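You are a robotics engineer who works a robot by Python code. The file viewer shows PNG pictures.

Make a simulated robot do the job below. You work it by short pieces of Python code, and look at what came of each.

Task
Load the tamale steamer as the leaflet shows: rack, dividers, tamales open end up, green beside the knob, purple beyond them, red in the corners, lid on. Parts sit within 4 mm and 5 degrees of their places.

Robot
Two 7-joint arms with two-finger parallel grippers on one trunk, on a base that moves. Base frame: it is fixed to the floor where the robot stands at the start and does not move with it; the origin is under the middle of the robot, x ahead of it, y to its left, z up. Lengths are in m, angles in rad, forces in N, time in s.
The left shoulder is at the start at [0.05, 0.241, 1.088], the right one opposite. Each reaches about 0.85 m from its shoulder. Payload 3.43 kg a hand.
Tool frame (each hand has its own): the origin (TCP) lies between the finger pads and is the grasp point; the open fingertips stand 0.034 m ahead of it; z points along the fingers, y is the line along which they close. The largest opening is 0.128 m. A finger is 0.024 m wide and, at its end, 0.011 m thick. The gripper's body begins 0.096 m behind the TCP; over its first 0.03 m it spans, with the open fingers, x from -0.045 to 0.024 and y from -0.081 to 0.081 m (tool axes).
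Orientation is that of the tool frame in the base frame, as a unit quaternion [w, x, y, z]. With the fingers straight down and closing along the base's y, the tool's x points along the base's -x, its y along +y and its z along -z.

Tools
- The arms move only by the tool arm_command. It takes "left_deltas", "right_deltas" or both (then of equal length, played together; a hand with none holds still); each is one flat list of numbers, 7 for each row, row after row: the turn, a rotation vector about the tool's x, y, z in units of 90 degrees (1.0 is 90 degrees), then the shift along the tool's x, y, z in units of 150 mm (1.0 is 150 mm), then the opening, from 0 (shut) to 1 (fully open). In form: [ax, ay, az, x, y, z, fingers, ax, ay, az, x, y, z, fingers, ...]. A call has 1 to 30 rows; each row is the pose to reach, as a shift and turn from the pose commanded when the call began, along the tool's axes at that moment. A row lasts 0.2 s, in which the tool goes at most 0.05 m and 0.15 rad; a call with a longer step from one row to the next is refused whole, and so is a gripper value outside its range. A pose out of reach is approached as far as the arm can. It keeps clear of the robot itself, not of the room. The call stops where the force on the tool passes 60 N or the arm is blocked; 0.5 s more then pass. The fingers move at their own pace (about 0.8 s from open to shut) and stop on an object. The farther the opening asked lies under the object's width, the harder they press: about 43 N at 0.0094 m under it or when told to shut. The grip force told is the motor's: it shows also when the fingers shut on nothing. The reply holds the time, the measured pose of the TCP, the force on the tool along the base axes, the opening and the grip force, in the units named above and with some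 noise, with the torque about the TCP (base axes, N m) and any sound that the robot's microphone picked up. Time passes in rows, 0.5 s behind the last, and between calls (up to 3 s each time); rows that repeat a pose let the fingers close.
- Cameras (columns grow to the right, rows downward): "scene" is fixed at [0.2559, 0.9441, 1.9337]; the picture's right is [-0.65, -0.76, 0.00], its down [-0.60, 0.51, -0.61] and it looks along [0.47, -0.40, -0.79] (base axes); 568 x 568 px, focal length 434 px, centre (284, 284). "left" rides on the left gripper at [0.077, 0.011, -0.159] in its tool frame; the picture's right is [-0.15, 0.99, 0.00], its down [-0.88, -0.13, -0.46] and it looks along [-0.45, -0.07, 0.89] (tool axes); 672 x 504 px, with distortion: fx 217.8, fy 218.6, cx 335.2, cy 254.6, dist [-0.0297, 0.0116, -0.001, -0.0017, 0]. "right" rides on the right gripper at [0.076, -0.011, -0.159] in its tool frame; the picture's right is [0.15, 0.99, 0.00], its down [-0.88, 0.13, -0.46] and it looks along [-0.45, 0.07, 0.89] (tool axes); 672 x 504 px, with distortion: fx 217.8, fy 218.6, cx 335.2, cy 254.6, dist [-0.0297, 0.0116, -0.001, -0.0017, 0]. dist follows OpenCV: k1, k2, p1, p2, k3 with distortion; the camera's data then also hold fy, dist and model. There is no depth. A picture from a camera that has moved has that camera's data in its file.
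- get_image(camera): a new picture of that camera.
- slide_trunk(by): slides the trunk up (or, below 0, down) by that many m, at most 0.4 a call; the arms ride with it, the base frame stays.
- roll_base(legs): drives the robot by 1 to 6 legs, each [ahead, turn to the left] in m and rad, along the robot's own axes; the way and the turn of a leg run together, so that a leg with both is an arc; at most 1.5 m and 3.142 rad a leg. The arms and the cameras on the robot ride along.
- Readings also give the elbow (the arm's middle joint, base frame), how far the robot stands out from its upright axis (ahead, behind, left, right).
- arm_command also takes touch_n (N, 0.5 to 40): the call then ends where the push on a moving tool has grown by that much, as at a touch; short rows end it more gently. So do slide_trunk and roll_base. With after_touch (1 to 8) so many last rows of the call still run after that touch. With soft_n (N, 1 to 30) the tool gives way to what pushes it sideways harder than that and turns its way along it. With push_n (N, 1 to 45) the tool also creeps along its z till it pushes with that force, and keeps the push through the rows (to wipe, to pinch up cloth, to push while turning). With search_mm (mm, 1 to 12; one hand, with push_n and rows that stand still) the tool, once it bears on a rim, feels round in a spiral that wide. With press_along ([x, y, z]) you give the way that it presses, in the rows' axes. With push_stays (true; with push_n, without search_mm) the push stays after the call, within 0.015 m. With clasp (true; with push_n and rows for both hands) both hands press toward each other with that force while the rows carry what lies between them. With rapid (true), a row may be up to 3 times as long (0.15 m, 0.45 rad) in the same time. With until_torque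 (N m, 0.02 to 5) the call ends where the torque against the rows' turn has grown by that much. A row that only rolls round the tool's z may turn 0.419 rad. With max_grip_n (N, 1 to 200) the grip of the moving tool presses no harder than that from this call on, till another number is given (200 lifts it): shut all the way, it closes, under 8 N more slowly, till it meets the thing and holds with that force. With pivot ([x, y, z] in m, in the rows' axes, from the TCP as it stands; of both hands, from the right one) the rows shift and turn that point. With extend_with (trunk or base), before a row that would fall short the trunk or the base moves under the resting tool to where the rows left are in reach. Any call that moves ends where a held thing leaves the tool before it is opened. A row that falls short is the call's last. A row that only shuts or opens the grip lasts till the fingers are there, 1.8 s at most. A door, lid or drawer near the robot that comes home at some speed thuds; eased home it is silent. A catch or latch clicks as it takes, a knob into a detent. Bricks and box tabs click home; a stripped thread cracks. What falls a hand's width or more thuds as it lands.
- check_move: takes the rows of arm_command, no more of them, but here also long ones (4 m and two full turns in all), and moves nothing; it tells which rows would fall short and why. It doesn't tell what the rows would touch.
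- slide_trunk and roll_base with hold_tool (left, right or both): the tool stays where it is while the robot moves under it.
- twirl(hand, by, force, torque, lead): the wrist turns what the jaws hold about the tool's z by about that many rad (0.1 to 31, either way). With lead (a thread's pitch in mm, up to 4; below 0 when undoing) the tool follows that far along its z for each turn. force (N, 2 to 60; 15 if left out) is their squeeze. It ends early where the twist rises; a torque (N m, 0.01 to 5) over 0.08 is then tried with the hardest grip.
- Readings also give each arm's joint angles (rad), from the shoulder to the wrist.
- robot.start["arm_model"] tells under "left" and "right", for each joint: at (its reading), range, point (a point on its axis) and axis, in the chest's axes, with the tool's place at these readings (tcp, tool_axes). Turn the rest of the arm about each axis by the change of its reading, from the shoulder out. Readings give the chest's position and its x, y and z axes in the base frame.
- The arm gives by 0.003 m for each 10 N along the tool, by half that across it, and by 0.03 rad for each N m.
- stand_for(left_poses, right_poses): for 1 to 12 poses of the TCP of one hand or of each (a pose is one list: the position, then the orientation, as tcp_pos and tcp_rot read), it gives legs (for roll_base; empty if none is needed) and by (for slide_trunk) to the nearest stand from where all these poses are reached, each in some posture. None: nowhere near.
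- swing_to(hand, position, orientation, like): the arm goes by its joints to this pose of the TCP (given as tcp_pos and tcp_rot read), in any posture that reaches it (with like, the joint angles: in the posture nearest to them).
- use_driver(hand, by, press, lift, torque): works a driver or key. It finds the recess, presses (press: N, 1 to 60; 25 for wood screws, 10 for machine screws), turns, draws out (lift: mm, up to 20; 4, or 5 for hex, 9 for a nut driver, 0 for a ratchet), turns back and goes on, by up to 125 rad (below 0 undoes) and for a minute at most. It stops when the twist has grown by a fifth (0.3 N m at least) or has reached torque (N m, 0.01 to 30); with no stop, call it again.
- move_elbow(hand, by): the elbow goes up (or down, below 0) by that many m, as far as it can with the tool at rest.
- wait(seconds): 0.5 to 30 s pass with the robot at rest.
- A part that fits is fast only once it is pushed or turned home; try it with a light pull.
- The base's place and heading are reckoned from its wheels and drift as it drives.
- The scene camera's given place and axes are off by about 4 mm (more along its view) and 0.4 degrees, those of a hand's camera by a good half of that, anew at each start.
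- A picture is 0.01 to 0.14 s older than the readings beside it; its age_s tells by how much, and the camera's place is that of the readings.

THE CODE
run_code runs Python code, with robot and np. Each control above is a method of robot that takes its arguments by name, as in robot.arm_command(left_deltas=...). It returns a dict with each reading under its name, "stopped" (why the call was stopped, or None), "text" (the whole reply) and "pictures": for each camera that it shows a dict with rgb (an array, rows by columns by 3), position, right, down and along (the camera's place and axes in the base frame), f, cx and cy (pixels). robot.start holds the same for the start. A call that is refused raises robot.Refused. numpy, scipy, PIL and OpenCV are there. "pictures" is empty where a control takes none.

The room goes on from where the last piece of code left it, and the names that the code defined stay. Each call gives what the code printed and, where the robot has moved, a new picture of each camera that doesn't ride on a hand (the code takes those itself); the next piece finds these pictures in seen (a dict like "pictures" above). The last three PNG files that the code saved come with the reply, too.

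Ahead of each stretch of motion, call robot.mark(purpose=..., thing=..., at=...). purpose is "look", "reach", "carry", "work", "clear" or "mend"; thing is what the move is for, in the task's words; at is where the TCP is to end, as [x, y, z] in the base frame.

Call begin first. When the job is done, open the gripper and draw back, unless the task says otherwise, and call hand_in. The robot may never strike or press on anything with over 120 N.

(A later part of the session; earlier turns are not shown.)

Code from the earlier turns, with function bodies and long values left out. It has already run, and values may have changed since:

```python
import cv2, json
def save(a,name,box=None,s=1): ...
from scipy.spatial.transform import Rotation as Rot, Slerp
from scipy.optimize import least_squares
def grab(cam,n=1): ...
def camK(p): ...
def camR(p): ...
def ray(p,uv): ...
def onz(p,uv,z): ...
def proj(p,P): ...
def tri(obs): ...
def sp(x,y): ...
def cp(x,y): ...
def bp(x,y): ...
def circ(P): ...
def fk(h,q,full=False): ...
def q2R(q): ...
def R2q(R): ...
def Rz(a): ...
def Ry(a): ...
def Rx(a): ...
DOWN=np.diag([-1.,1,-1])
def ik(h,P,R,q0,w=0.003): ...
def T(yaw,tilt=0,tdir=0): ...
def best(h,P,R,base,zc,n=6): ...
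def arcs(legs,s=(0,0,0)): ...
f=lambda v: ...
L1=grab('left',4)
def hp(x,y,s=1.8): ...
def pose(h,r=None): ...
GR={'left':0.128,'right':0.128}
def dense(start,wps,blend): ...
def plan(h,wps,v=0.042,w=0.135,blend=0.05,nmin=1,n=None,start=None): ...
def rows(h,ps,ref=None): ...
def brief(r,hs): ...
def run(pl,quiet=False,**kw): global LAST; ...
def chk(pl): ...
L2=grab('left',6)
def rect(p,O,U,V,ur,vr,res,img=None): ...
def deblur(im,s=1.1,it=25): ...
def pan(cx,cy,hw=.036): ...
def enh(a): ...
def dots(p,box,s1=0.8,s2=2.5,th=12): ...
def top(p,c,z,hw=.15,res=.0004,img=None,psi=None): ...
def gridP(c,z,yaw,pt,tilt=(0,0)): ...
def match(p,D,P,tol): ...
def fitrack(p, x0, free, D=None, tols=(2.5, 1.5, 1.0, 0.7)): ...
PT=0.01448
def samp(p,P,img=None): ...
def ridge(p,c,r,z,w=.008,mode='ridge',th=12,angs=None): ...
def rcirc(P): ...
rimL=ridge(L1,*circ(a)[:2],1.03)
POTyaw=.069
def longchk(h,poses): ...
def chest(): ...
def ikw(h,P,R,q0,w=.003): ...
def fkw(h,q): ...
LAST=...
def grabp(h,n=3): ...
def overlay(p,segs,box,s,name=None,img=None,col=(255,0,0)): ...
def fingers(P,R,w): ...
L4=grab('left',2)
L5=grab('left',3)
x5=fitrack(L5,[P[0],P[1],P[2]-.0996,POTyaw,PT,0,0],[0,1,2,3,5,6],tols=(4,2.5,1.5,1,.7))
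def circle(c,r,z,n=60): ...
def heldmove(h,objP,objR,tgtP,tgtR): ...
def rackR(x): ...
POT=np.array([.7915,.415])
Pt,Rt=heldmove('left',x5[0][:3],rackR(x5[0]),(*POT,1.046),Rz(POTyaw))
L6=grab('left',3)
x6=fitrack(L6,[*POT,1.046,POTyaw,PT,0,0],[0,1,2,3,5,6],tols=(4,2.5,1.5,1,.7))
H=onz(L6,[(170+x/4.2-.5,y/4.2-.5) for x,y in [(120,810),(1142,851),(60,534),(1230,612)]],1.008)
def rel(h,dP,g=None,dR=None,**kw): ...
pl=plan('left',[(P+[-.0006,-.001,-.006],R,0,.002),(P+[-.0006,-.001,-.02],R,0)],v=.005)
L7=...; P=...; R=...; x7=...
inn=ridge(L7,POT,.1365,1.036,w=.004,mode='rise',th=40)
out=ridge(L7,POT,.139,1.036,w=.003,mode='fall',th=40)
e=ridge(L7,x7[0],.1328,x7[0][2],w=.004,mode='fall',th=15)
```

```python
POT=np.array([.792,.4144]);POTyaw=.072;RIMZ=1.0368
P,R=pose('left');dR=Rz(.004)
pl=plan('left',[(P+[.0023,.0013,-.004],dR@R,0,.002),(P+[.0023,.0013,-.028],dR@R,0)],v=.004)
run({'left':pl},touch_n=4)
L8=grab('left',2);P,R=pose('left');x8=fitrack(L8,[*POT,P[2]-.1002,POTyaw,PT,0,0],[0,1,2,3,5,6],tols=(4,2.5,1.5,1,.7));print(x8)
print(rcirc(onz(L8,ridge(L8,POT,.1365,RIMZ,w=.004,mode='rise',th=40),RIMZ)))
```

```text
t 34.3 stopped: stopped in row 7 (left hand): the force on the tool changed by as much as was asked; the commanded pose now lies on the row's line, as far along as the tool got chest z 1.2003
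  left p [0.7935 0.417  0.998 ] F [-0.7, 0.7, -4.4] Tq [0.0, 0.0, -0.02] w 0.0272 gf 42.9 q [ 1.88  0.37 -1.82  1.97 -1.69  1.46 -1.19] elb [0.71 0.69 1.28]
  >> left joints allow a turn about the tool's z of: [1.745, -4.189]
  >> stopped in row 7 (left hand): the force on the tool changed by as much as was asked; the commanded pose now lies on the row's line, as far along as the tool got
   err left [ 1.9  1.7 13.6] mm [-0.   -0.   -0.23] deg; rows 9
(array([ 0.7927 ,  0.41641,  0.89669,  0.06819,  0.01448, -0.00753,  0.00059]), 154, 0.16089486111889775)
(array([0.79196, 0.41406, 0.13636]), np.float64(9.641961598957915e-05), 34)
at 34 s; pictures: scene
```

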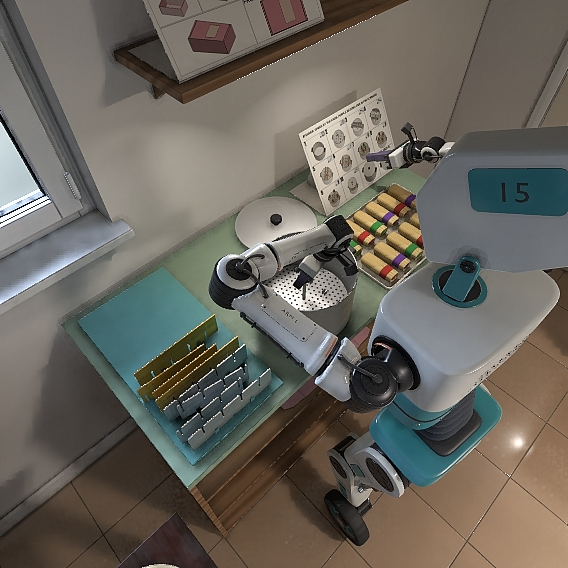

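```python
P,R=pose('left')
pl=[(P+[-.0005,-.002,0],R,0),(P+[-.0005,-.002,-.0015],R,0)]
run({'left':pl})
L8=grab('left',2);P,R=pose('left');x8=fitrack(L8,[*POT,P[2]-.1002,POTyaw,PT,0,0],[0,1,2,3,5,6],tols=(4,2.5,1.5,1,.7));print(x8)
print(rcirc(onz(L8,ridge(L8,POT,.1365,RIMZ,w=.004,mode='rise',th=40),RIMZ)))
# dividers in the earlier views
save(L5['rgb'],'a.png',(435,20,672,235),5.5)
```

```text
t 34.9 stopped: None chest z 1.2004
  left p [0.7928 0.4138 0.9975] F [-0.3, -0.8, -3.4] Tq [0.17, 0.03, -0.04] w 0.0272 gf 43.1 q [ 1.88  0.36 -1.82  1.97 -1.69  1.46 -1.19] elb [0.71 0.68 1.28]
  >> left joints allow a turn about the tool's z of: [1.745, -4.363]
   err left [-0.2 -1.2  1. ] mm [0.11 0.02 0.02] deg; rows 2
(array([ 0.79408,  0.4135 ,  0.8967 ,  0.06905,  0.01448, -0.0044 , -0.00184]), 154, 0.16663845331168656)
(array([0.79356, 0.41353, 0.13678]), np.float64(8.612978463311272e-05), 34)
at 35 s; pictures: scene, a.png
```

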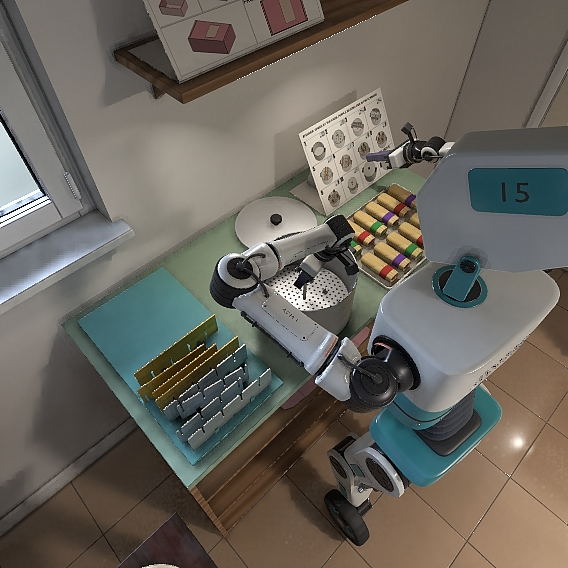

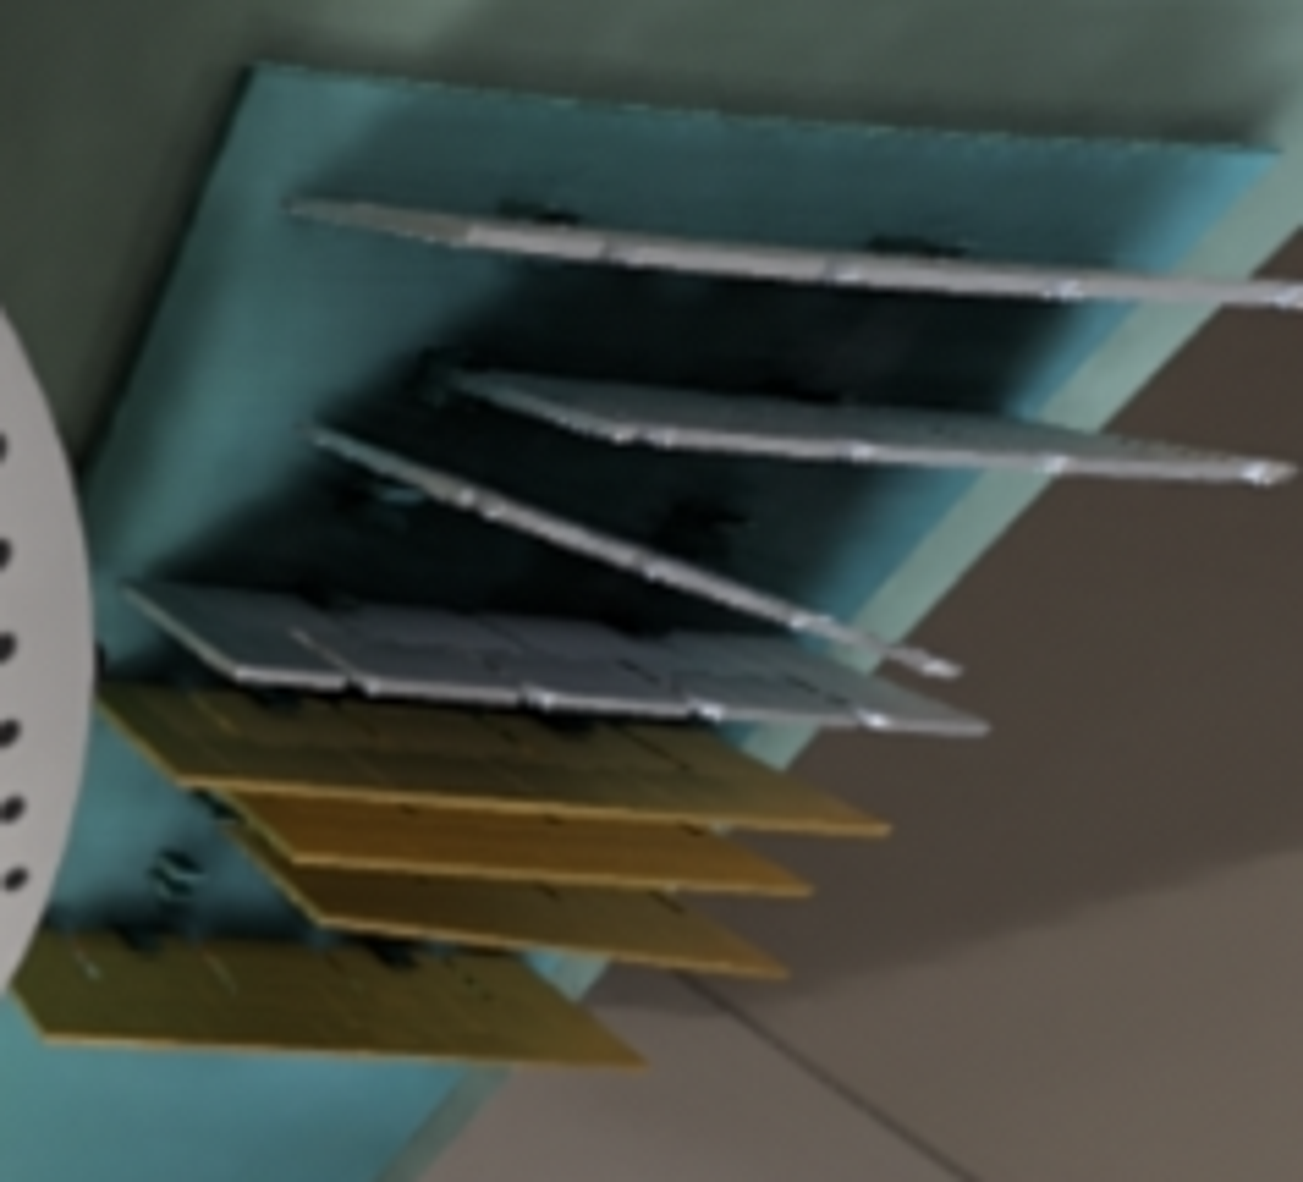

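```python
def cr(x0,y0,s): return lambda x,y:(x0+x/s-.5,y0+y/s-.5)
a5=cr(435,20,5.5);a1=cr(305,95,5);ar=cr(450,90,5)
E5=dict(D1=[(468,237),None],D2=[(603,434),(1297,472)],D3=[(448,490),(962,672)],D4=[(237,676),(990,730)],Y1=[(180,781),(892,830)],Y2=[(297,860),(812,891)],Y3=[(320,921),(790,974)],Y4=[(46,1038),(650,1065)])
E1=dict(D1=[(105,413),(757,216)],D2=[(290,445),(783,302)],D3=[(222,508),(700,456)],D4=[(170,635),(768,473)],Y1=[(187,701),(775,546)],Y2=[(320,714),(760,601)],Y3=[(373,746),(813,654)],Y4=[(238,881),(777,748)])
DV={}
for k in E5:
    o=[]
    for a,b in zip(E5[k],E1[k]):
        if a is None: o.append(onz(L1,a1(*b),o[0][2]));continue
        X,e=tri([(L5,a5(*a)),(L1,a1(*b))]);o.append(X)
    o=np.array(o);v=o[1]-o[0];DV[k]=o
    print(k,o[0],o[1],'mid',o.mean(0),'len %.4f yaw %.4f'%(np.linalg.norm(v),np.arctan2(-v[0],v[1])))
print('mat corner',tri([(L5,a5(255,65)),(L1,a1(52,350))]),tri([(L5,a5(1280,152)),(L1,a1(718,143))]))
print('Y4 ends',tri([(L2,hp(359,71)),(L5,a5(46,1038))]),tri([(L2,hp(862,115)),(L5,a5(650,1065))]))
save(L4['rgb'],'a.png',(235,60,435,260),6)
```

```text
D1 [0.66039 0.65033 0.95308] [0.64295 0.9015  0.95308] mid [0.65167 0.77592 0.95308] len 0.2518 yaw 0.0693
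D2 [0.68833 0.72014 0.9495 ] [0.67289 0.91076 0.95546] mid [0.68061 0.81545 0.95248] len 0.1913 yaw 0.0808
D3 [0.7065  0.68878 0.94885] [0.72446 0.88109 0.95358] mid [0.71548 0.78494 0.95122] len 0.1932 yaw -0.0931
D4 [0.75588 0.65736 0.9523 ] [0.73698 0.90818 0.95458] mid [0.74643 0.78277 0.95344] len 0.2515 yaw 0.0752
Y1 [0.78704 0.65869 0.95248] [0.76826 0.91258 0.95417] mid [0.77765 0.78563 0.95332] len 0.2546 yaw 0.0738
Y2 [0.80589 0.71574 0.95129] [0.79071 0.90703 0.95458] mid [0.7983  0.81138 0.95293] len 0.1919 yaw 0.0792
Y3 [0.82438 0.73682 0.95418] [0.81921 0.93017 0.95632] mid [0.8218  0.83349 0.95525] len 0.1934 yaw 0.0267
Y4 [0.88245 0.66501 0.95299] [0.86372 0.91853 0.95298] mid [0.87308 0.79177 0.95299] len 0.2542 yaw 0.0737
mat corner (array([0.63816, 0.62684, 0.86826]), [array([-0.7,  2.4]), array([-0.5, -1. ])]) (array([0.61656, 0.92361, 0.87206]), [array([-1.2,  1.5]), array([-0.1, -0.7])])
Y4 ends (array([0.88398, 0.6653 , 0.95156]), [array([ 0.5, -2.5]), array([-0.6,  0.7])]) (array([0.86529, 0.92114, 0.94939]), [array([ 2. , -1.8]), array([-1.1,  0.4])])
at 35 s; pictures: a.png
```

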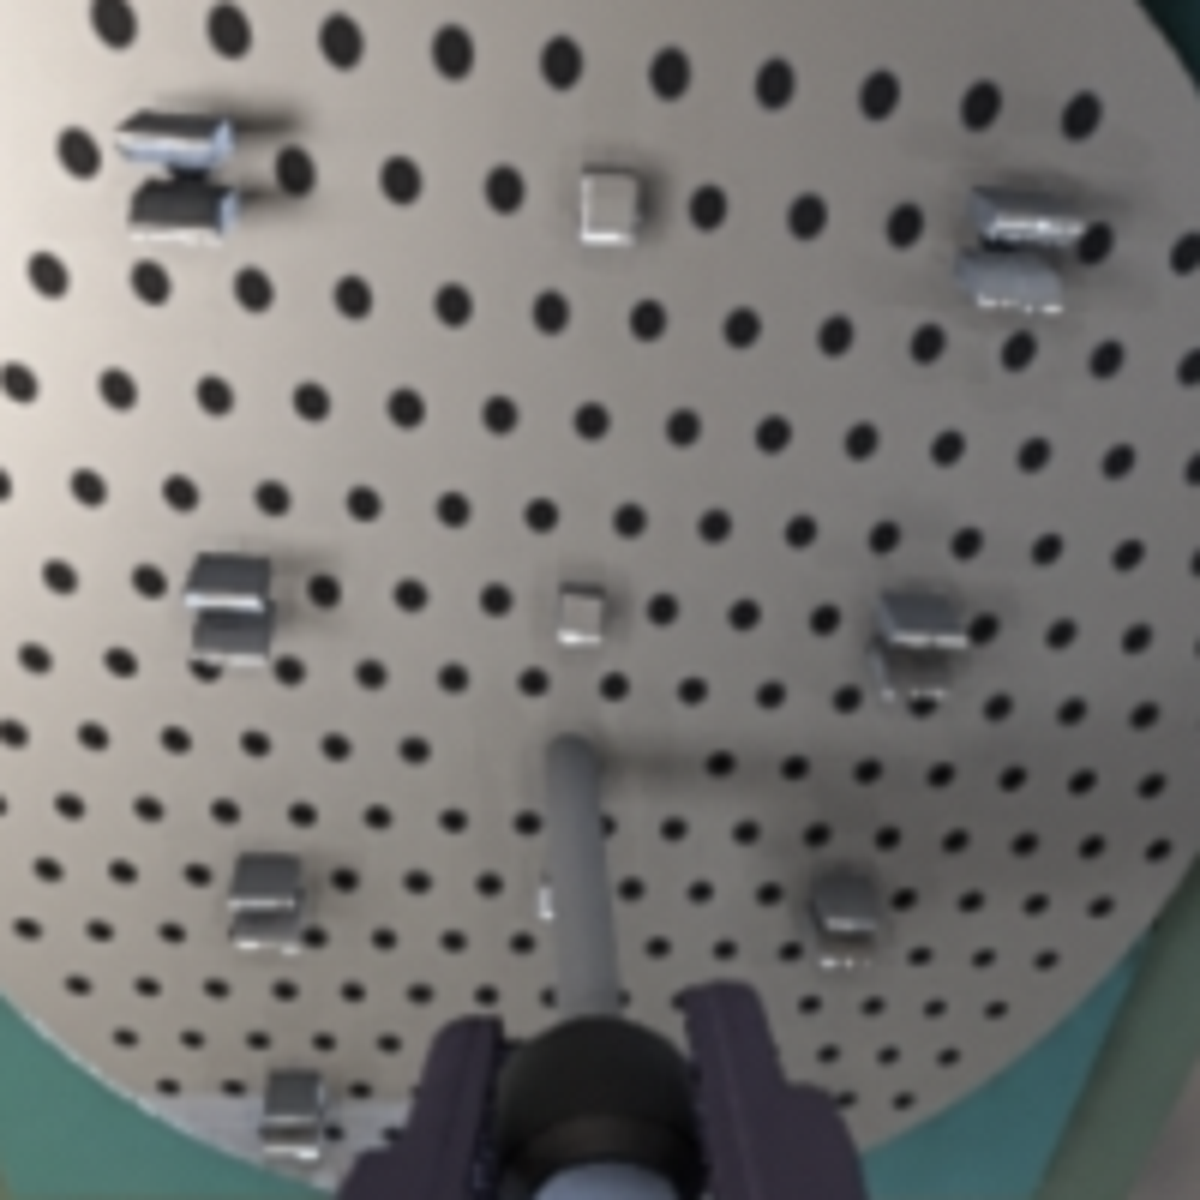

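```python
CMD={h:pose(h) for h in ('left','right')}
_plan=plan
def plan(h,wps,**kw):
    kw.setdefault('start',CMD[h]);return _plan(h,wps,**kw)
def rvec(R): return Rot.from_matrix(R).as_rotvec()
def rmat(v): return Rot.from_rotvec(v).as_matrix()
def run(pl,quiet=False,learn=True,**kw):
    global LAST
    N=max(len(p) for p in pl.values())
    pl={h:p+[p[-1]]*(N-len(p)) for h,p in pl.items()}
    nch=int(np.ceil(N/30));cuts=np.linspace(0,N,nch+1).round().astype(int)
    for a,b in zip(cuts[:-1],cuts[1:]):
        LAST=robot.arm_command(**{h+'_deltas':rows(h,p[a:b],CMD[h]) for h,p in pl.items()},**kw)
        for h,p in pl.items():
            if LAST['stopped']:
                P,R=pose(h);seq=[CMD[h]+(GR[h],)]+p[a:b];i=int(np.argmin([np.linalg.norm(s[0]-P) for s in seq]))
                u=seq[min(i+1,len(seq)-1)][0]-seq[max(i-1,0)][0];u=u/max(np.linalg.norm(u),1e-9)
                CMD[h]=(seq[i][0]+u*((P-seq[i][0])@u),seq[i][1]);GR[h]=seq[i][2]
            else: GR[h]=p[b-1][2];CMD[h]=(p[b-1][0],p[b-1][1])
        if LAST['stopped']: break
    if not quiet: brief(LAST,pl.keys())
    for h,p in pl.items():
        P,R=pose(h);eP=P-CMD[h][0];eR=rvec(R@CMD[h][1].T)
        if not quiet: print('   err',h,np.round(eP*1000,1),'mm',np.round(np.degrees(eR),2),'deg; rows',N)
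        if learn and not LAST['stopped'] and np.linalg.norm(p[-1][0]-p[0][0])>.08: CMD[h]=(CMD[h][0]+.4*eP,rmat(.3*eR)@CMD[h][1])
    return LAST
def chk(pl):
    N=max(len(p) for p in pl.values())
    pl={h:p+[p[-1]]*(N-len(p)) for h,p in pl.items()}
    idx=np.unique(np.linspace(0,N-1,min(N,30)).round().astype(int))
    r=robot.check_move(**{h+'_deltas':rows(h,[p[i] for i in idx],CMD[h]) for h,p in pl.items()});ok='every row is in reach' in r['text']
    if not ok: print('rows',N,r['text'])
    return ok
def rel(h,dP,g=None,dR=None,**kw):
    P,R=CMD[h];return plan(h,[(P+np.array(dP),R if dR is None else dR@R,GR[h] if g is None else g)],**kw)
def brief(r,hs):
    print('t',r['time_s'],'stopped:',(r['stopped'] or '')[:90],'chest',r['chest position'])
    for h in hs: print(' ',h,'p',np.array(r[h+'_tcp_pos']),'F',r[h+'_force'],'Tq',r[h+'_torque'],'w',r[h+'_grip_width'],'gf',r[h+'_grasp_force'],'q',np.round(r[h+'_joint angles'],2))
    known=('time_s','left_','right_','trunk travel','robot x','stands out','chest ','left joints','right joints','stopped in row')
    for l in r['text'].split('\n'):
        if l.strip() and not l.startswith(known): print('  >>',l)
DZ=.953
def divpose(k,off):
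    o=DV[k];v=o[1]-o[0];v[2]=0;v/=np.linalg.norm(v);yaw=np.arctan2(-v[0],v[1]);m=o.mean(0)+v*off
    return m[:2],Rz(yaw+np.pi/2)@DOWN
P,R=CMD['left']
g1,Rg=divpose('D1',.036)
pl=[(P,R,.044)]
GR['left']=.044
pl+=plan('left',[(P-R[:,2]*.03+[0,0,.075],R,.044,.04),((.69,.66,1.10),Rz(-.5)@Rg,.025,.06),((*g1,1.03),Rg,.016,.02),((*g1,1.0),Rg,.016)])
if chk({'left':pl}):
    robot.mark(purpose='clear',thing='rack',at=[float(x) for x in P+[0,0,.1]])
    run({'left':pl[:1]},quiet=True)
    La=grab('left',2);print('rack after release',fitrack(La,x8[0],[0,1,2,3,5,6]),rcirc(onz(La,ridge(La,POT,.1365,RIMZ,w=.004,mode='rise',th=40),RIMZ)))
    robot.mark(purpose='reach',thing='long steel divider',at=[*map(float,g1),.965])
    run({'left':pl[1:]})
    Lb=grab('left',3);save(Lb['rgb'],'l.png',None,1.8)
```

```text
rack after release (array([ 0.79233,  0.41281,  0.89481,  0.06885,  0.01448, -0.00053,  0.00134]), 154, 0.170632564154298) (array([0.78989, 0.41248, 0.13428]), np.float64(7.106518220298397e-05), 25)
t 39.1 stopped:  chest [0.3525, 0.3736, 1.1995]
  left p [0.6496 0.8113 0.9994] F [0.9, 0.1, -1.2] Tq [0.0, 0.0, -0.01] w 0.0164 gf 0.0 q [ 2.03  1.86 -1.82  2.22 -1.55  1.8  -1.06]
   err left [ 0.4 -0.5 -0.6] mm [-0.24 -0.09  0.16] deg; rows 15
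at 39 s; pictures: scene, l.png
```

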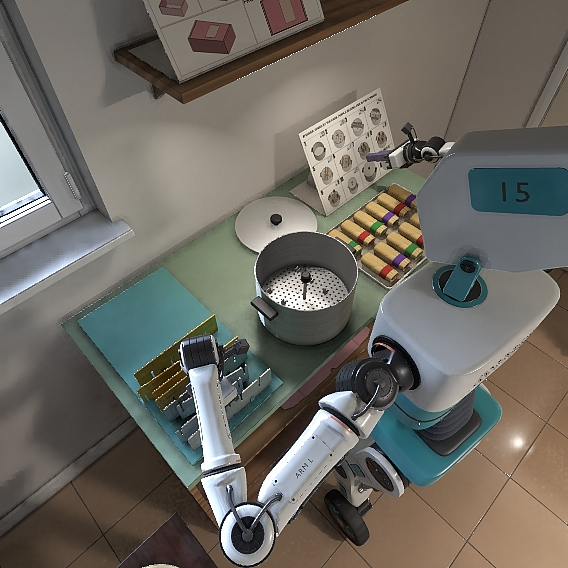

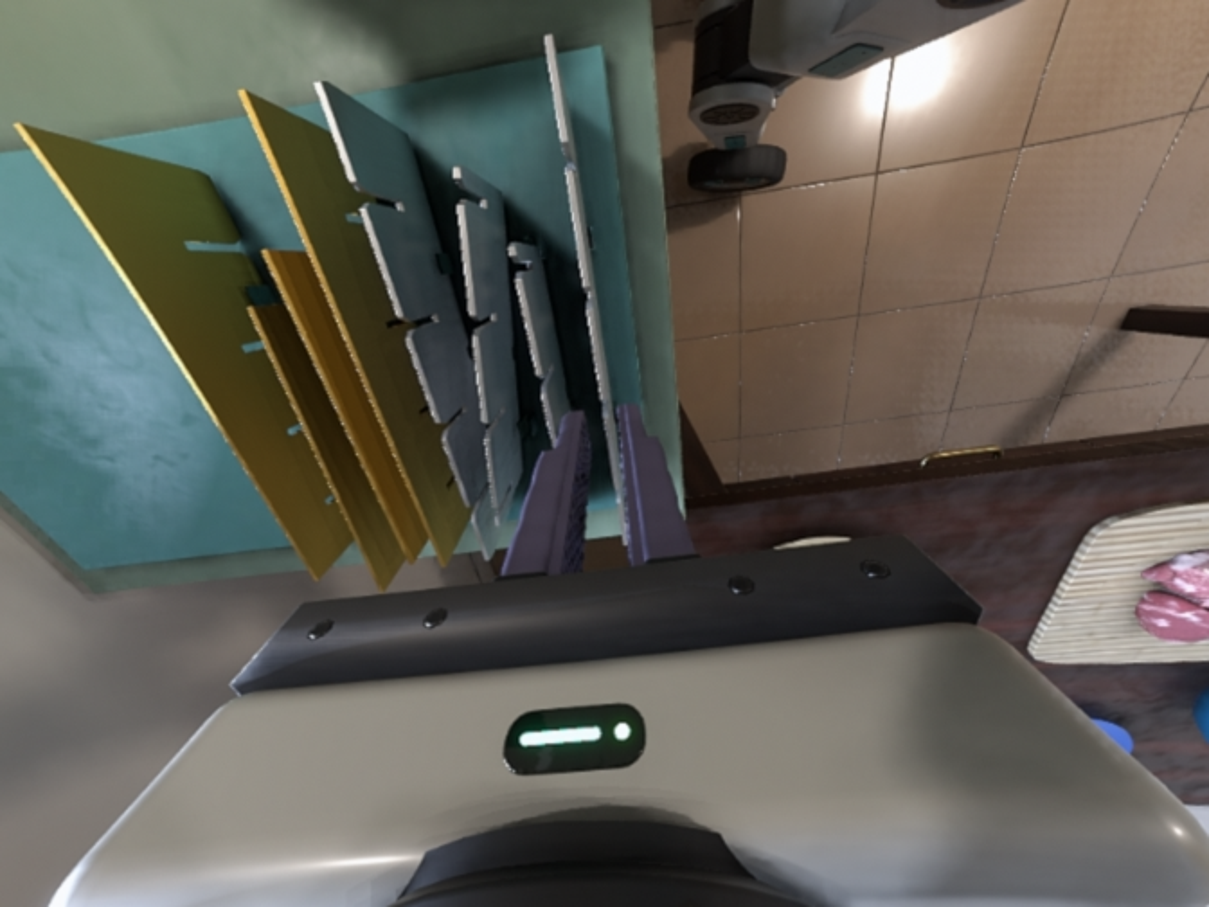

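```python
P,R=pose('left');print('cam in tool',R.T@(Lb['position']-P))
def plate(m,yaw,Lh,zt=DZ,H=.08,t=.0015):
    Rr=Rz(yaw);f=lambda x,y,z:np.array([m[0],m[1],zt])+Rr@np.array([x,y,z])
    return [[f(-t,-Lh,0),f(-t,Lh,0),f(t,Lh,0),f(t,-Lh,0),f(-t,-Lh,0)],[f(-t,-Lh,0),f(-t,-Lh,-H),f(-t,Lh,-H)],[f(t,-Lh,0),f(t,-Lh,-H),f(t,Lh,-H)]]
def dvp(k):
    o=DV[k];v=o[1]-o[0];return o.mean(0)[:2],np.arctan2(-v[0],v[1]),(.1265 if np.linalg.norm(v)>.22 else .096)
sg=fingers(P,R,.0164)
for k in DV: sg+=plate(*dvp(k))
a=overlay(Lb,sg,(120,10,400,340),3.6);b=overlay(Lb,sg,(290,200,390,330),9.138)
save(a,'a.png');save(np.hstack([b,overlay(Lb,[],(290,200,390,330),9.138)]),'b.png')
save(Lb['rgb'],'c.png',(120,10,360,200),6)
```

```text
cam in tool [ 0.07535  0.01402 -0.1591 ]
at 39 s; pictures: a.png, b.png, c.png
```

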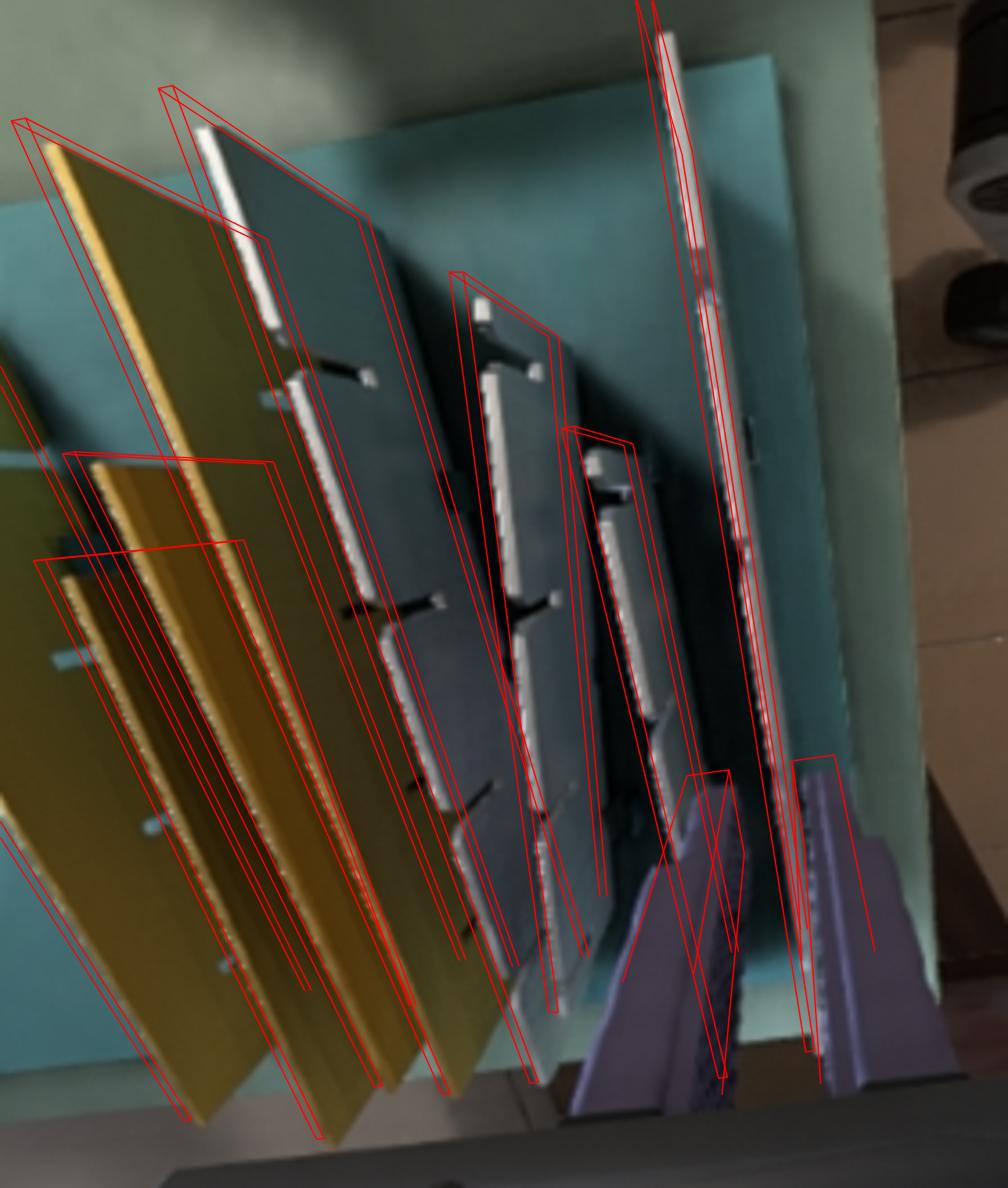

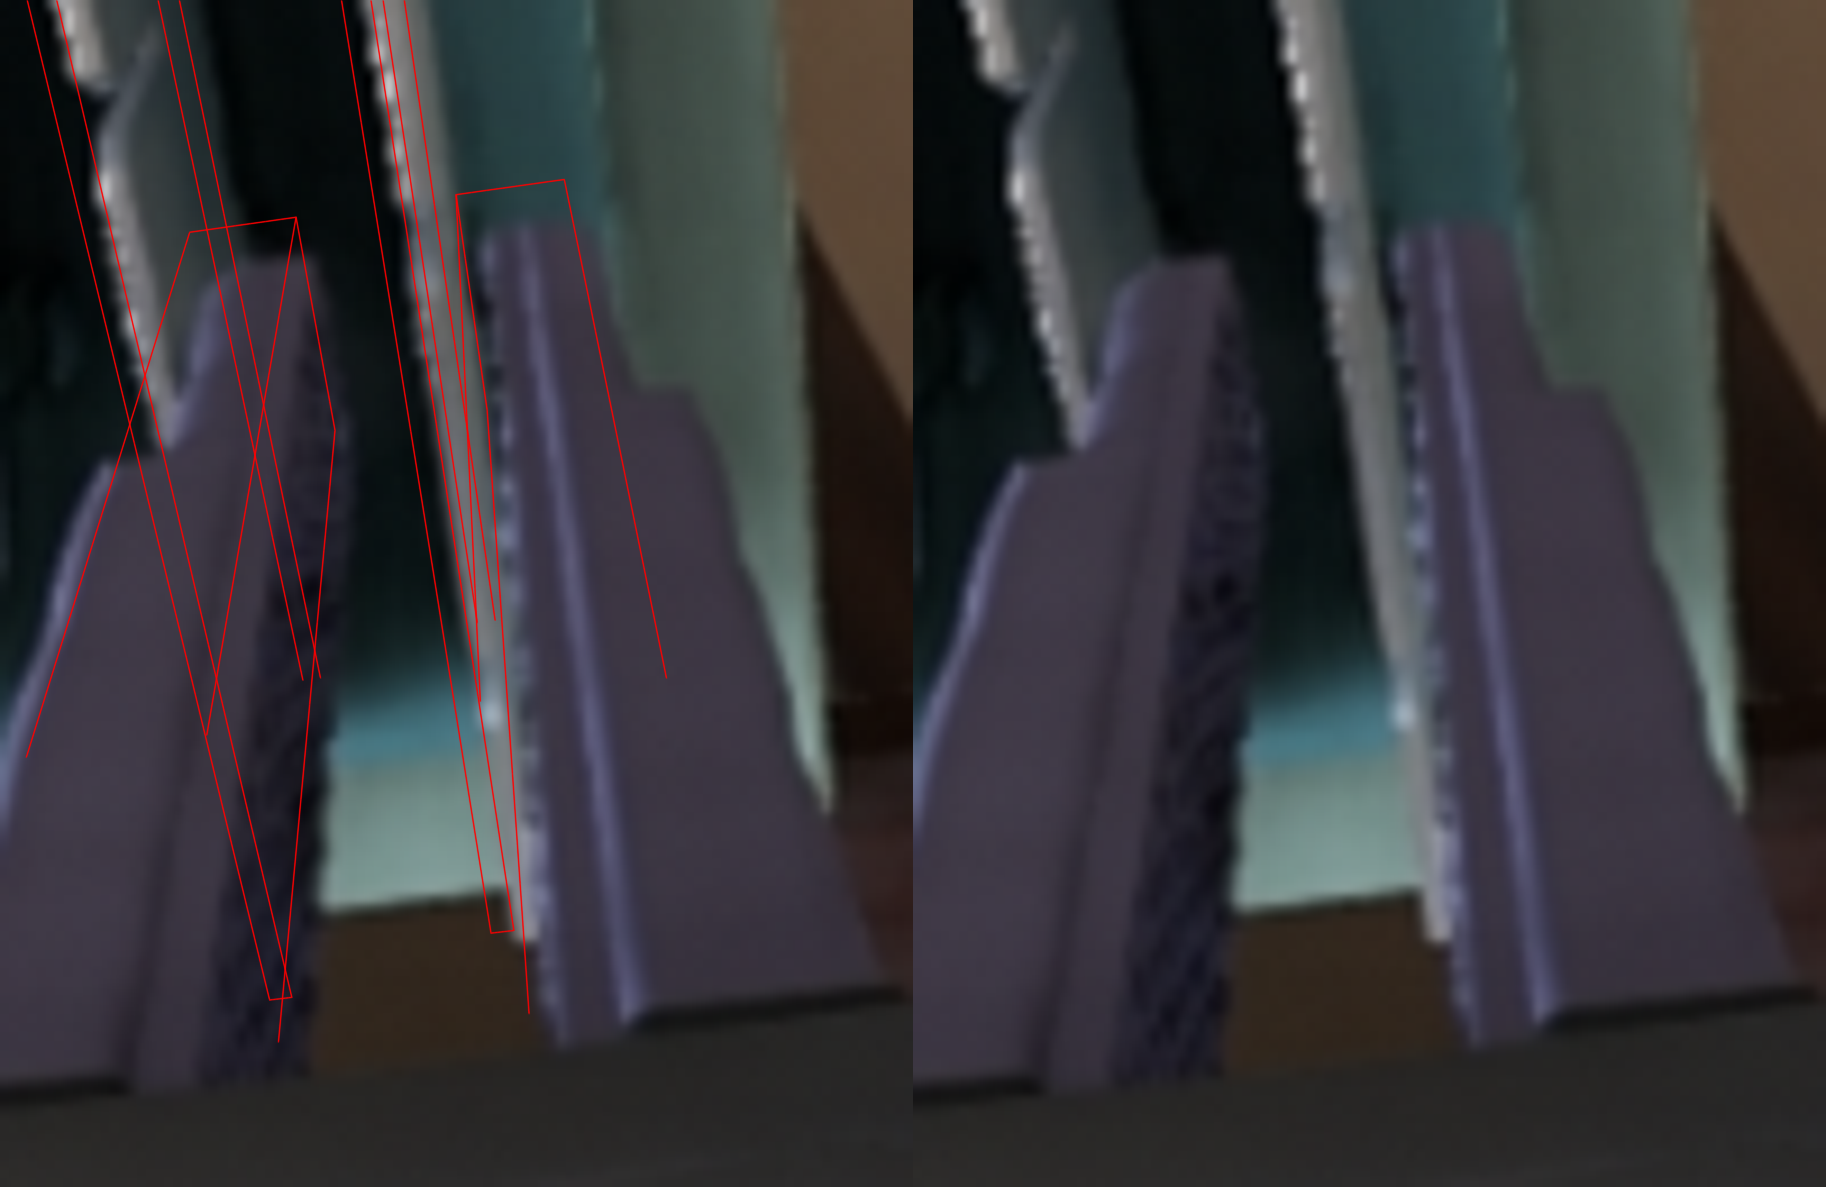

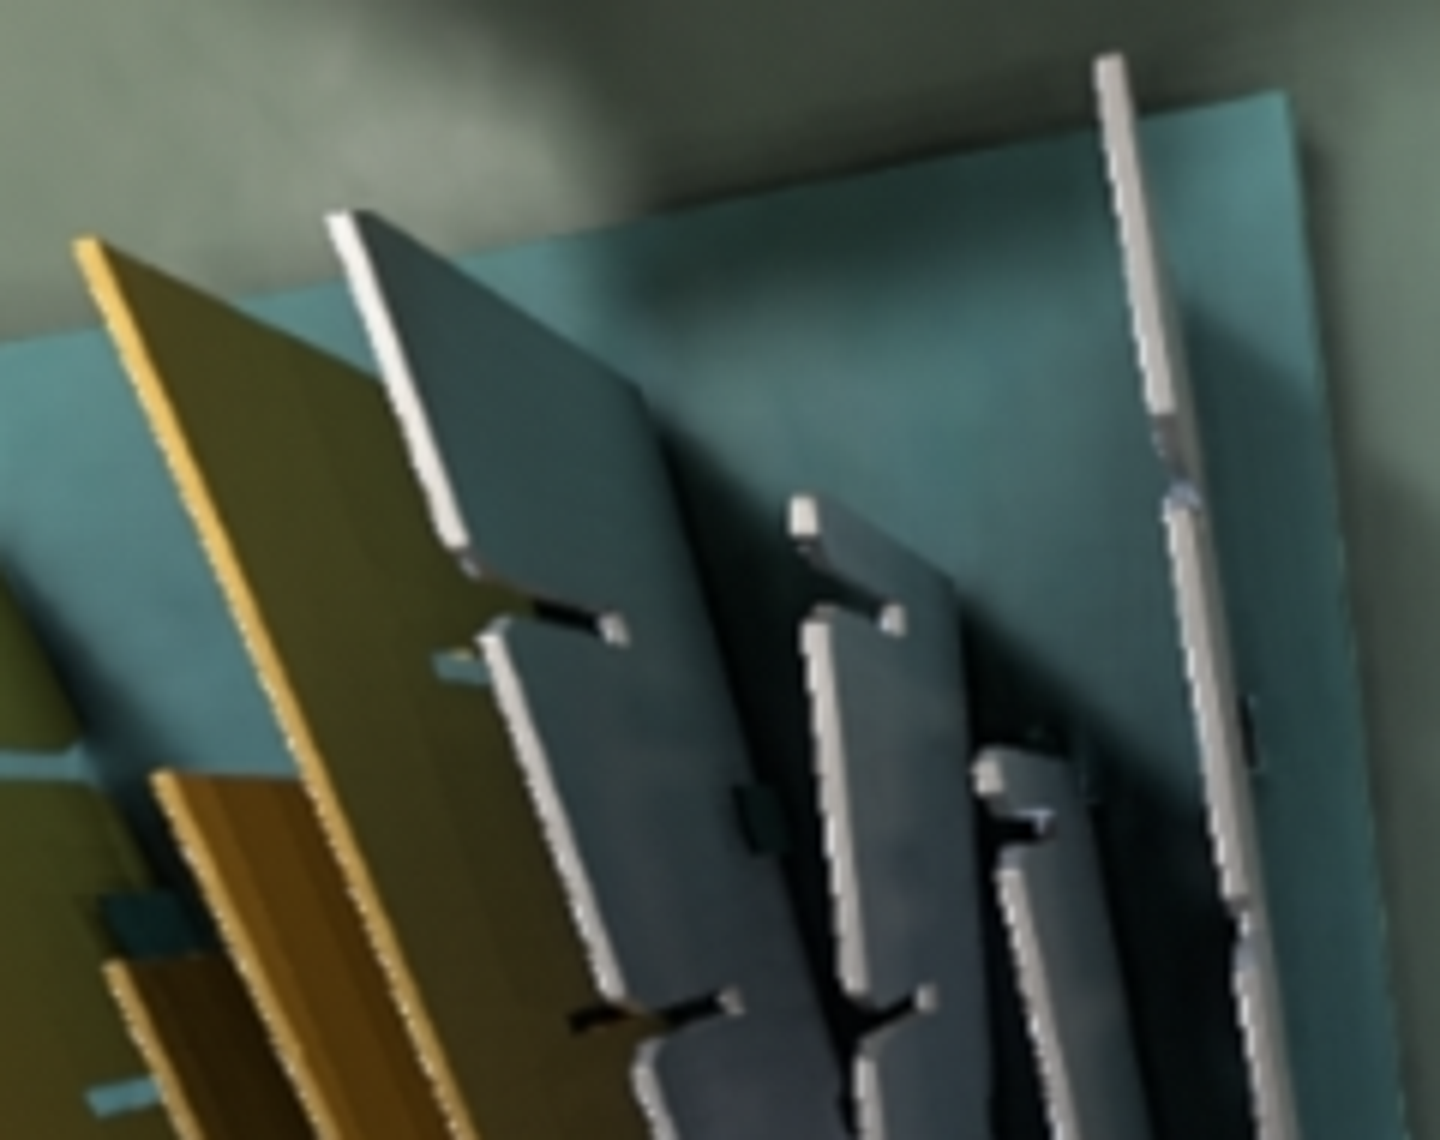

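```python
ac=cr(120,10,6);aa=cr(120,10,3.6)
obs=[] # view, name, end(-1/+1), level(0 top,1 bottom), side, uv
for k in E5:
    for e,a,b in zip((-1,1),E5[k],E1[k]):
        if a is not None: obs.append((0,k,e,0,0,a5(*a)))
        obs.append((1,k,e,0,0,a1(*b)))
for k,q in dict(D1=(1108,54),D4=(340,213),Y1=(86,238),D3=(803,495),D2=(988,757),Y2=(162,772),Y3=(116,962)).items(): obs.append((2,k,-1,0,0,ac(*q)))
for k,q in dict(Y4=(200,1122),Y3=(332,1143),Y2=(392,1090),Y1=(452,1096),D4=(543,1085),D3=(565,1015)).items(): obs.append((2,k,1,0,0,aa(*q)))
obs+=[(2,'D1',1,0,0,cr(290,200,9.138)(528,940)),(2,'Y4',-1,0,0,hp(19,125)),(2,'D4',-1,1,-1,ac(640,390)),(2,'D3',-1,1,-1,ac(953,582)),(2,'Y4',-1,1,-1,hp(211,177)),(2,'Y4',1,1,-1,hp(353,541))]
obs+=[(3,'Y4',-1,0,0,hp(359,71)),(3,'Y4',1,0,0,hp(862,115))]
for k,q in dict(D1=(285,207),D2=(455,378),D3=(300,430),D4=(125,590)).items(): obs.append((0,k,-1,1,0,a5(*q)))
VW=[L5,L1,Lb,L2];KS=list(DV);LONG=['D1','D4','Y1','Y4']
def adj(p,v):
    q=dict(p);R=rmat(v[3:6])@camR(p);q['position']=p['position']+v[:3];q['right'],q['down'],q['along']=R.T;return q
def unpack(x): return x[:24].reshape(8,3),x[24],x[25],x[26],x[27],x[28:].reshape(-1,6)
def f(x):
    dv,zt,H,La_,Sh,cv=unpack(x);vs=[adj(p,v) for p,v in zip(VW,cv)];r=[]
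    for vi,k,e,lv,sd,uv in obs:
        m=dv[KS.index(k)];P=np.array([m[0],m[1],zt-lv*H])+Rz(m[2])@[sd*.0015,e*(La_ if k in LONG else Sh),0]
        r+=list((proj(vs[vi],P)-uv)/.5)
    return np.r_[r,(cv/np.array([.0012]*3+[.003]*3)).ravel()]
x0=np.r_[np.array([[*dvp(k)[0],dvp(k)[1]] for k in KS]).ravel(),.947,.075,.1265,.096,np.zeros(24)]
s=least_squares(f,x0,loss='soft_l1',x_scale=1e-3);dv,zt,H,La_,Sh,cv=unpack(s.x)
print(dict(zip(KS,dv)),zt,H,La_,Sh,'\n',cv,np.sqrt(np.mean(s.fun**2)))
Lb2=adj(Lb,cv[2]);m=dv[3]
def onplane(p,uv,O,n):
    r=ray(p,uv)[0];return p['position']+r*((np.array(O)-p['position'])@n)/(r@n)
for q in [(613,628),(728,998),(458,545),(490,635),(613,995),(648,1050)]:
    X=onplane(Lb2,ac(*q),[m[0],m[1],0],Rz(m[2])[:,0]);print(q,Rz(m[2]).T@(X-[m[0],m[1],zt]))
print('Y4 slots',[Rz(dv[7][2]).T@(onplane(Lb2,hp(*q),[dv[7][0],dv[7][1],0],Rz(dv[7][2])[:,0])-[dv[7][0],dv[7][1],zt]) for q in [(186,245),(243,347),(289,431),(325,500)]])
```

```text
{'D1': array([0.65039, 0.77777, 0.07299]), 'D2': array([0.68023, 0.81925, 0.07341]), 'D3': array([ 0.71534,  0.78646, -0.09634]), 'D4': array([0.74709, 0.7851 , 0.07088]), 'Y1': array([0.77903, 0.78607, 0.07276]), 'Y2': array([0.79918, 0.81274, 0.07582]), 'Y3': array([0.82357, 0.83697, 0.02162]), 'Y4': array([0.87553, 0.79372, 0.07159])} 0.9482202249202504 0.07732765457117097 0.1278939667556879 0.09769390383347262 
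 [[ 0.00004 -0.00003 -0.00007 -0.00363  0.00103 -0.00315]
 [-0.0008   0.00026  0.00048  0.00019  0.00311  0.00006]
 [ 0.00224 -0.0031   0.00083 -0.00185  0.00077  0.0039 ]
 [-0.00046  0.00135 -0.00219  0.00186  0.00086 -0.00157]] 3.3122180475481904
(613, 628) [-0.      -0.08838 -0.03987]
(728, 998) [ 0.      -0.03009 -0.0395 ]
(458, 545) [ 0.      -0.09353  0.00049]
(490, 635) [ 0.      -0.08313  0.00039]
(613, 995) [-0.      -0.0355   0.00119]
(648, 1050) [-0.      -0.02649 -0.00373]
Y4 slots [array([ 0.     , -0.0876 , -0.04067]), array([ 0.     , -0.03009, -0.04125]), array([ 0.     ,  0.02859, -0.04174]), array([ 0.     ,  0.08588, -0.04071])]
at 39 s; pictures: none, as the robot has not moved
```

```python
rr=f(s.x)[:2*len(obs)].reshape(-1,2)*.5
print([(o[:4],np.round(r,1).tolist()) for o,r in zip(obs,rr) if np.hypot(*r)>1.5])
for i in range(2):
    LAST=robot.wait(seconds=0.5);p=grab('left',1);P,R=pose('left')
    Pk,Rk_,_=fkw('left',LAST['left_joint angles'])
    print(P,p['position'],R.T@(p['position']-P),(R.T@camR(p)).ravel(),Pk,LAST['chest position'])
    print('   image shift',cv2.phaseCorrelate(Lb['rgb'][20:200,100:350].mean(2),p['rgb'][20:200,100:350].mean(2))[0])
print(Lb['position'])
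```

```text
[((0, 'D2', -1, 0), [2.4, -0.1]), ((0, 'D3', -1, 0), [1.3, 1.0]), ((2, 'Y4', -1, 1), [-3.4, -2.7]), ((2, 'Y4', 1, 1), [11.5, -13.3]), ((0, 'D2', -1, 1), [-3.9, -0.4])]
[0.6499 0.8111 0.9997] [0.6408 0.7356 1.1591] [ 0.07533  0.01432 -0.1591 ] [-0.14627 -0.88133 -0.4493   0.98924 -0.12902 -0.06896  0.00281 -0.45455  0.89072] [0.64821 0.81076 0.99884] [0.3525, 0.3736, 1.1995]
   image shift (0.7009805630309529, 0.07561019200377928)
[0.6499 0.8111 0.9997] [0.6409 0.7356 1.1591] [ 0.07534  0.01422 -0.1591 ] [-0.14625 -0.88136 -0.44925  0.98924 -0.12896 -0.06905  0.00293 -0.45451  0.89073] [0.64857 0.81053 0.99903] [0.3525, 0.3736, 1.1995]
   image shift (0.7664251377518667, 0.1272467307372267)
[0.6408 0.7358 1.1588]
at 40 s; pictures: scene
```

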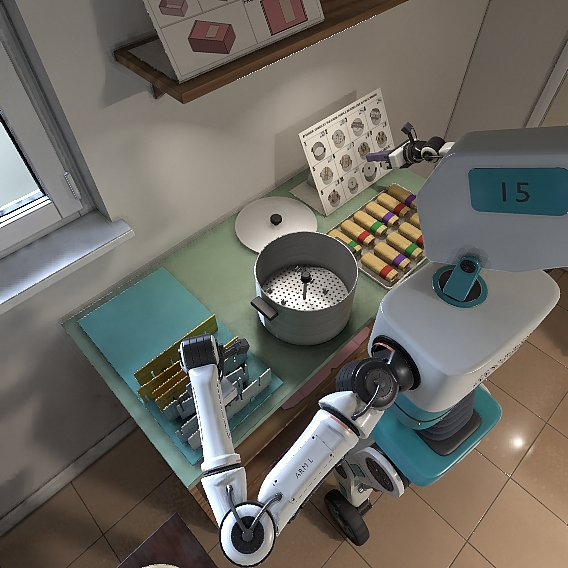

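```python
def orth(M): u,_,v=np.linalg.svd(M);return u@v
RCT={'left':orth(np.array([[-0.1462,-0.8807,-0.4505],[0.9893,-0.1293,-0.068],[0.0016,-0.4555,0.8902]]))}
TCT={'left':np.array([.0785,.0118,-.1575])}
def toolpose(p,h='left'):
    R=camR(p)@RCT[h].T;return p['position']-R@TCT[h],R
HL,HS,DH=.1279,.0977,.078
def fitends(p,uvs,Lh):
    f=lambda z:np.linalg.norm(np.diff(onz(p,uvs,z[0]),axis=0))-2*Lh
    z=least_squares(f,[p['position'][2]-.2]).x[0];E=onz(p,uvs,z);v=E[1]-E[0]
    return E.mean(0),np.arctan2(-v[0],v[1])
m,yw=fitends(Lb,[ac(1108,54),cr(290,200,9.138)(528,940)],HL);print(m,yw,toolpose(Lb))
print(fitends(Lb,[ac(340,213),aa(543,1085)],HL),fitends(Lb,[ac(86,238),aa(452,1096)],HL))
def cmdfor(h,p,Pt,Rt):
    """commanded pose that brings the tool, as camera picture p sees it, to Pt,Rt"""
    P,R=toolpose(p,h);return CMD[h][0]+(np.array(Pt)-P),Rt@R.T@CMD[h][1]
DEPTH=.024
Pg=np.array([*(m[:2]+Rz(yw)[:2,1]*.036),m[2]+.034-DEPTH]);Rg=Rz(yw+np.pi/2)@DOWN
Pc,Rc=cmdfor('left',Lb,Pg,Rg);print(Pc-CMD['left'][0],np.degrees(rvec(Rc@CMD['left'][1].T)))
pl=plan('left',[(Pc+[0,0,.026],Rc,.016,.005),(Pc,Rc,.016)],v=.014)+[(Pc,Rc,0.)]
run({'left':pl})
Lc=grab('left',3);save(Lc['rgb'],'l.png',None,1.8)
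```

```text
[0.64846 0.78116 0.9469 ] 0.06967173840639959 (array([0.64716, 0.81405, 1.00086]), array([[ 0.07241, -0.99737,  0.00172],
       [-0.99736, -0.07242, -0.00572],
       [ 0.00583, -0.0013 , -0.99998]]))
(array([0.74569, 0.78822, 0.94652]), np.float64(0.06784359059300764)) (array([0.77725, 0.78927, 0.94857]), np.float64(0.06295984198249813))
[-0.0012   0.00303 -0.04396] [ 0.32767  0.09794 -0.16064]
t 42.2 stopped:  chest [0.3525, 0.3733, 1.201]
  left p [0.6482 0.8136 0.9548] F [0.5, 0.6, 0.4] Tq [-0.04, 0.01, -0.05] w 0.0026 gf 43.0 q [ 2.    1.89 -1.94  2.23 -1.66  1.68 -1.08]
   err left [ 0.1 -1.  -1. ] mm [ 0.23 -0.06  0.27] deg; rows 6
at 42 s; pictures: scene, l.png
```

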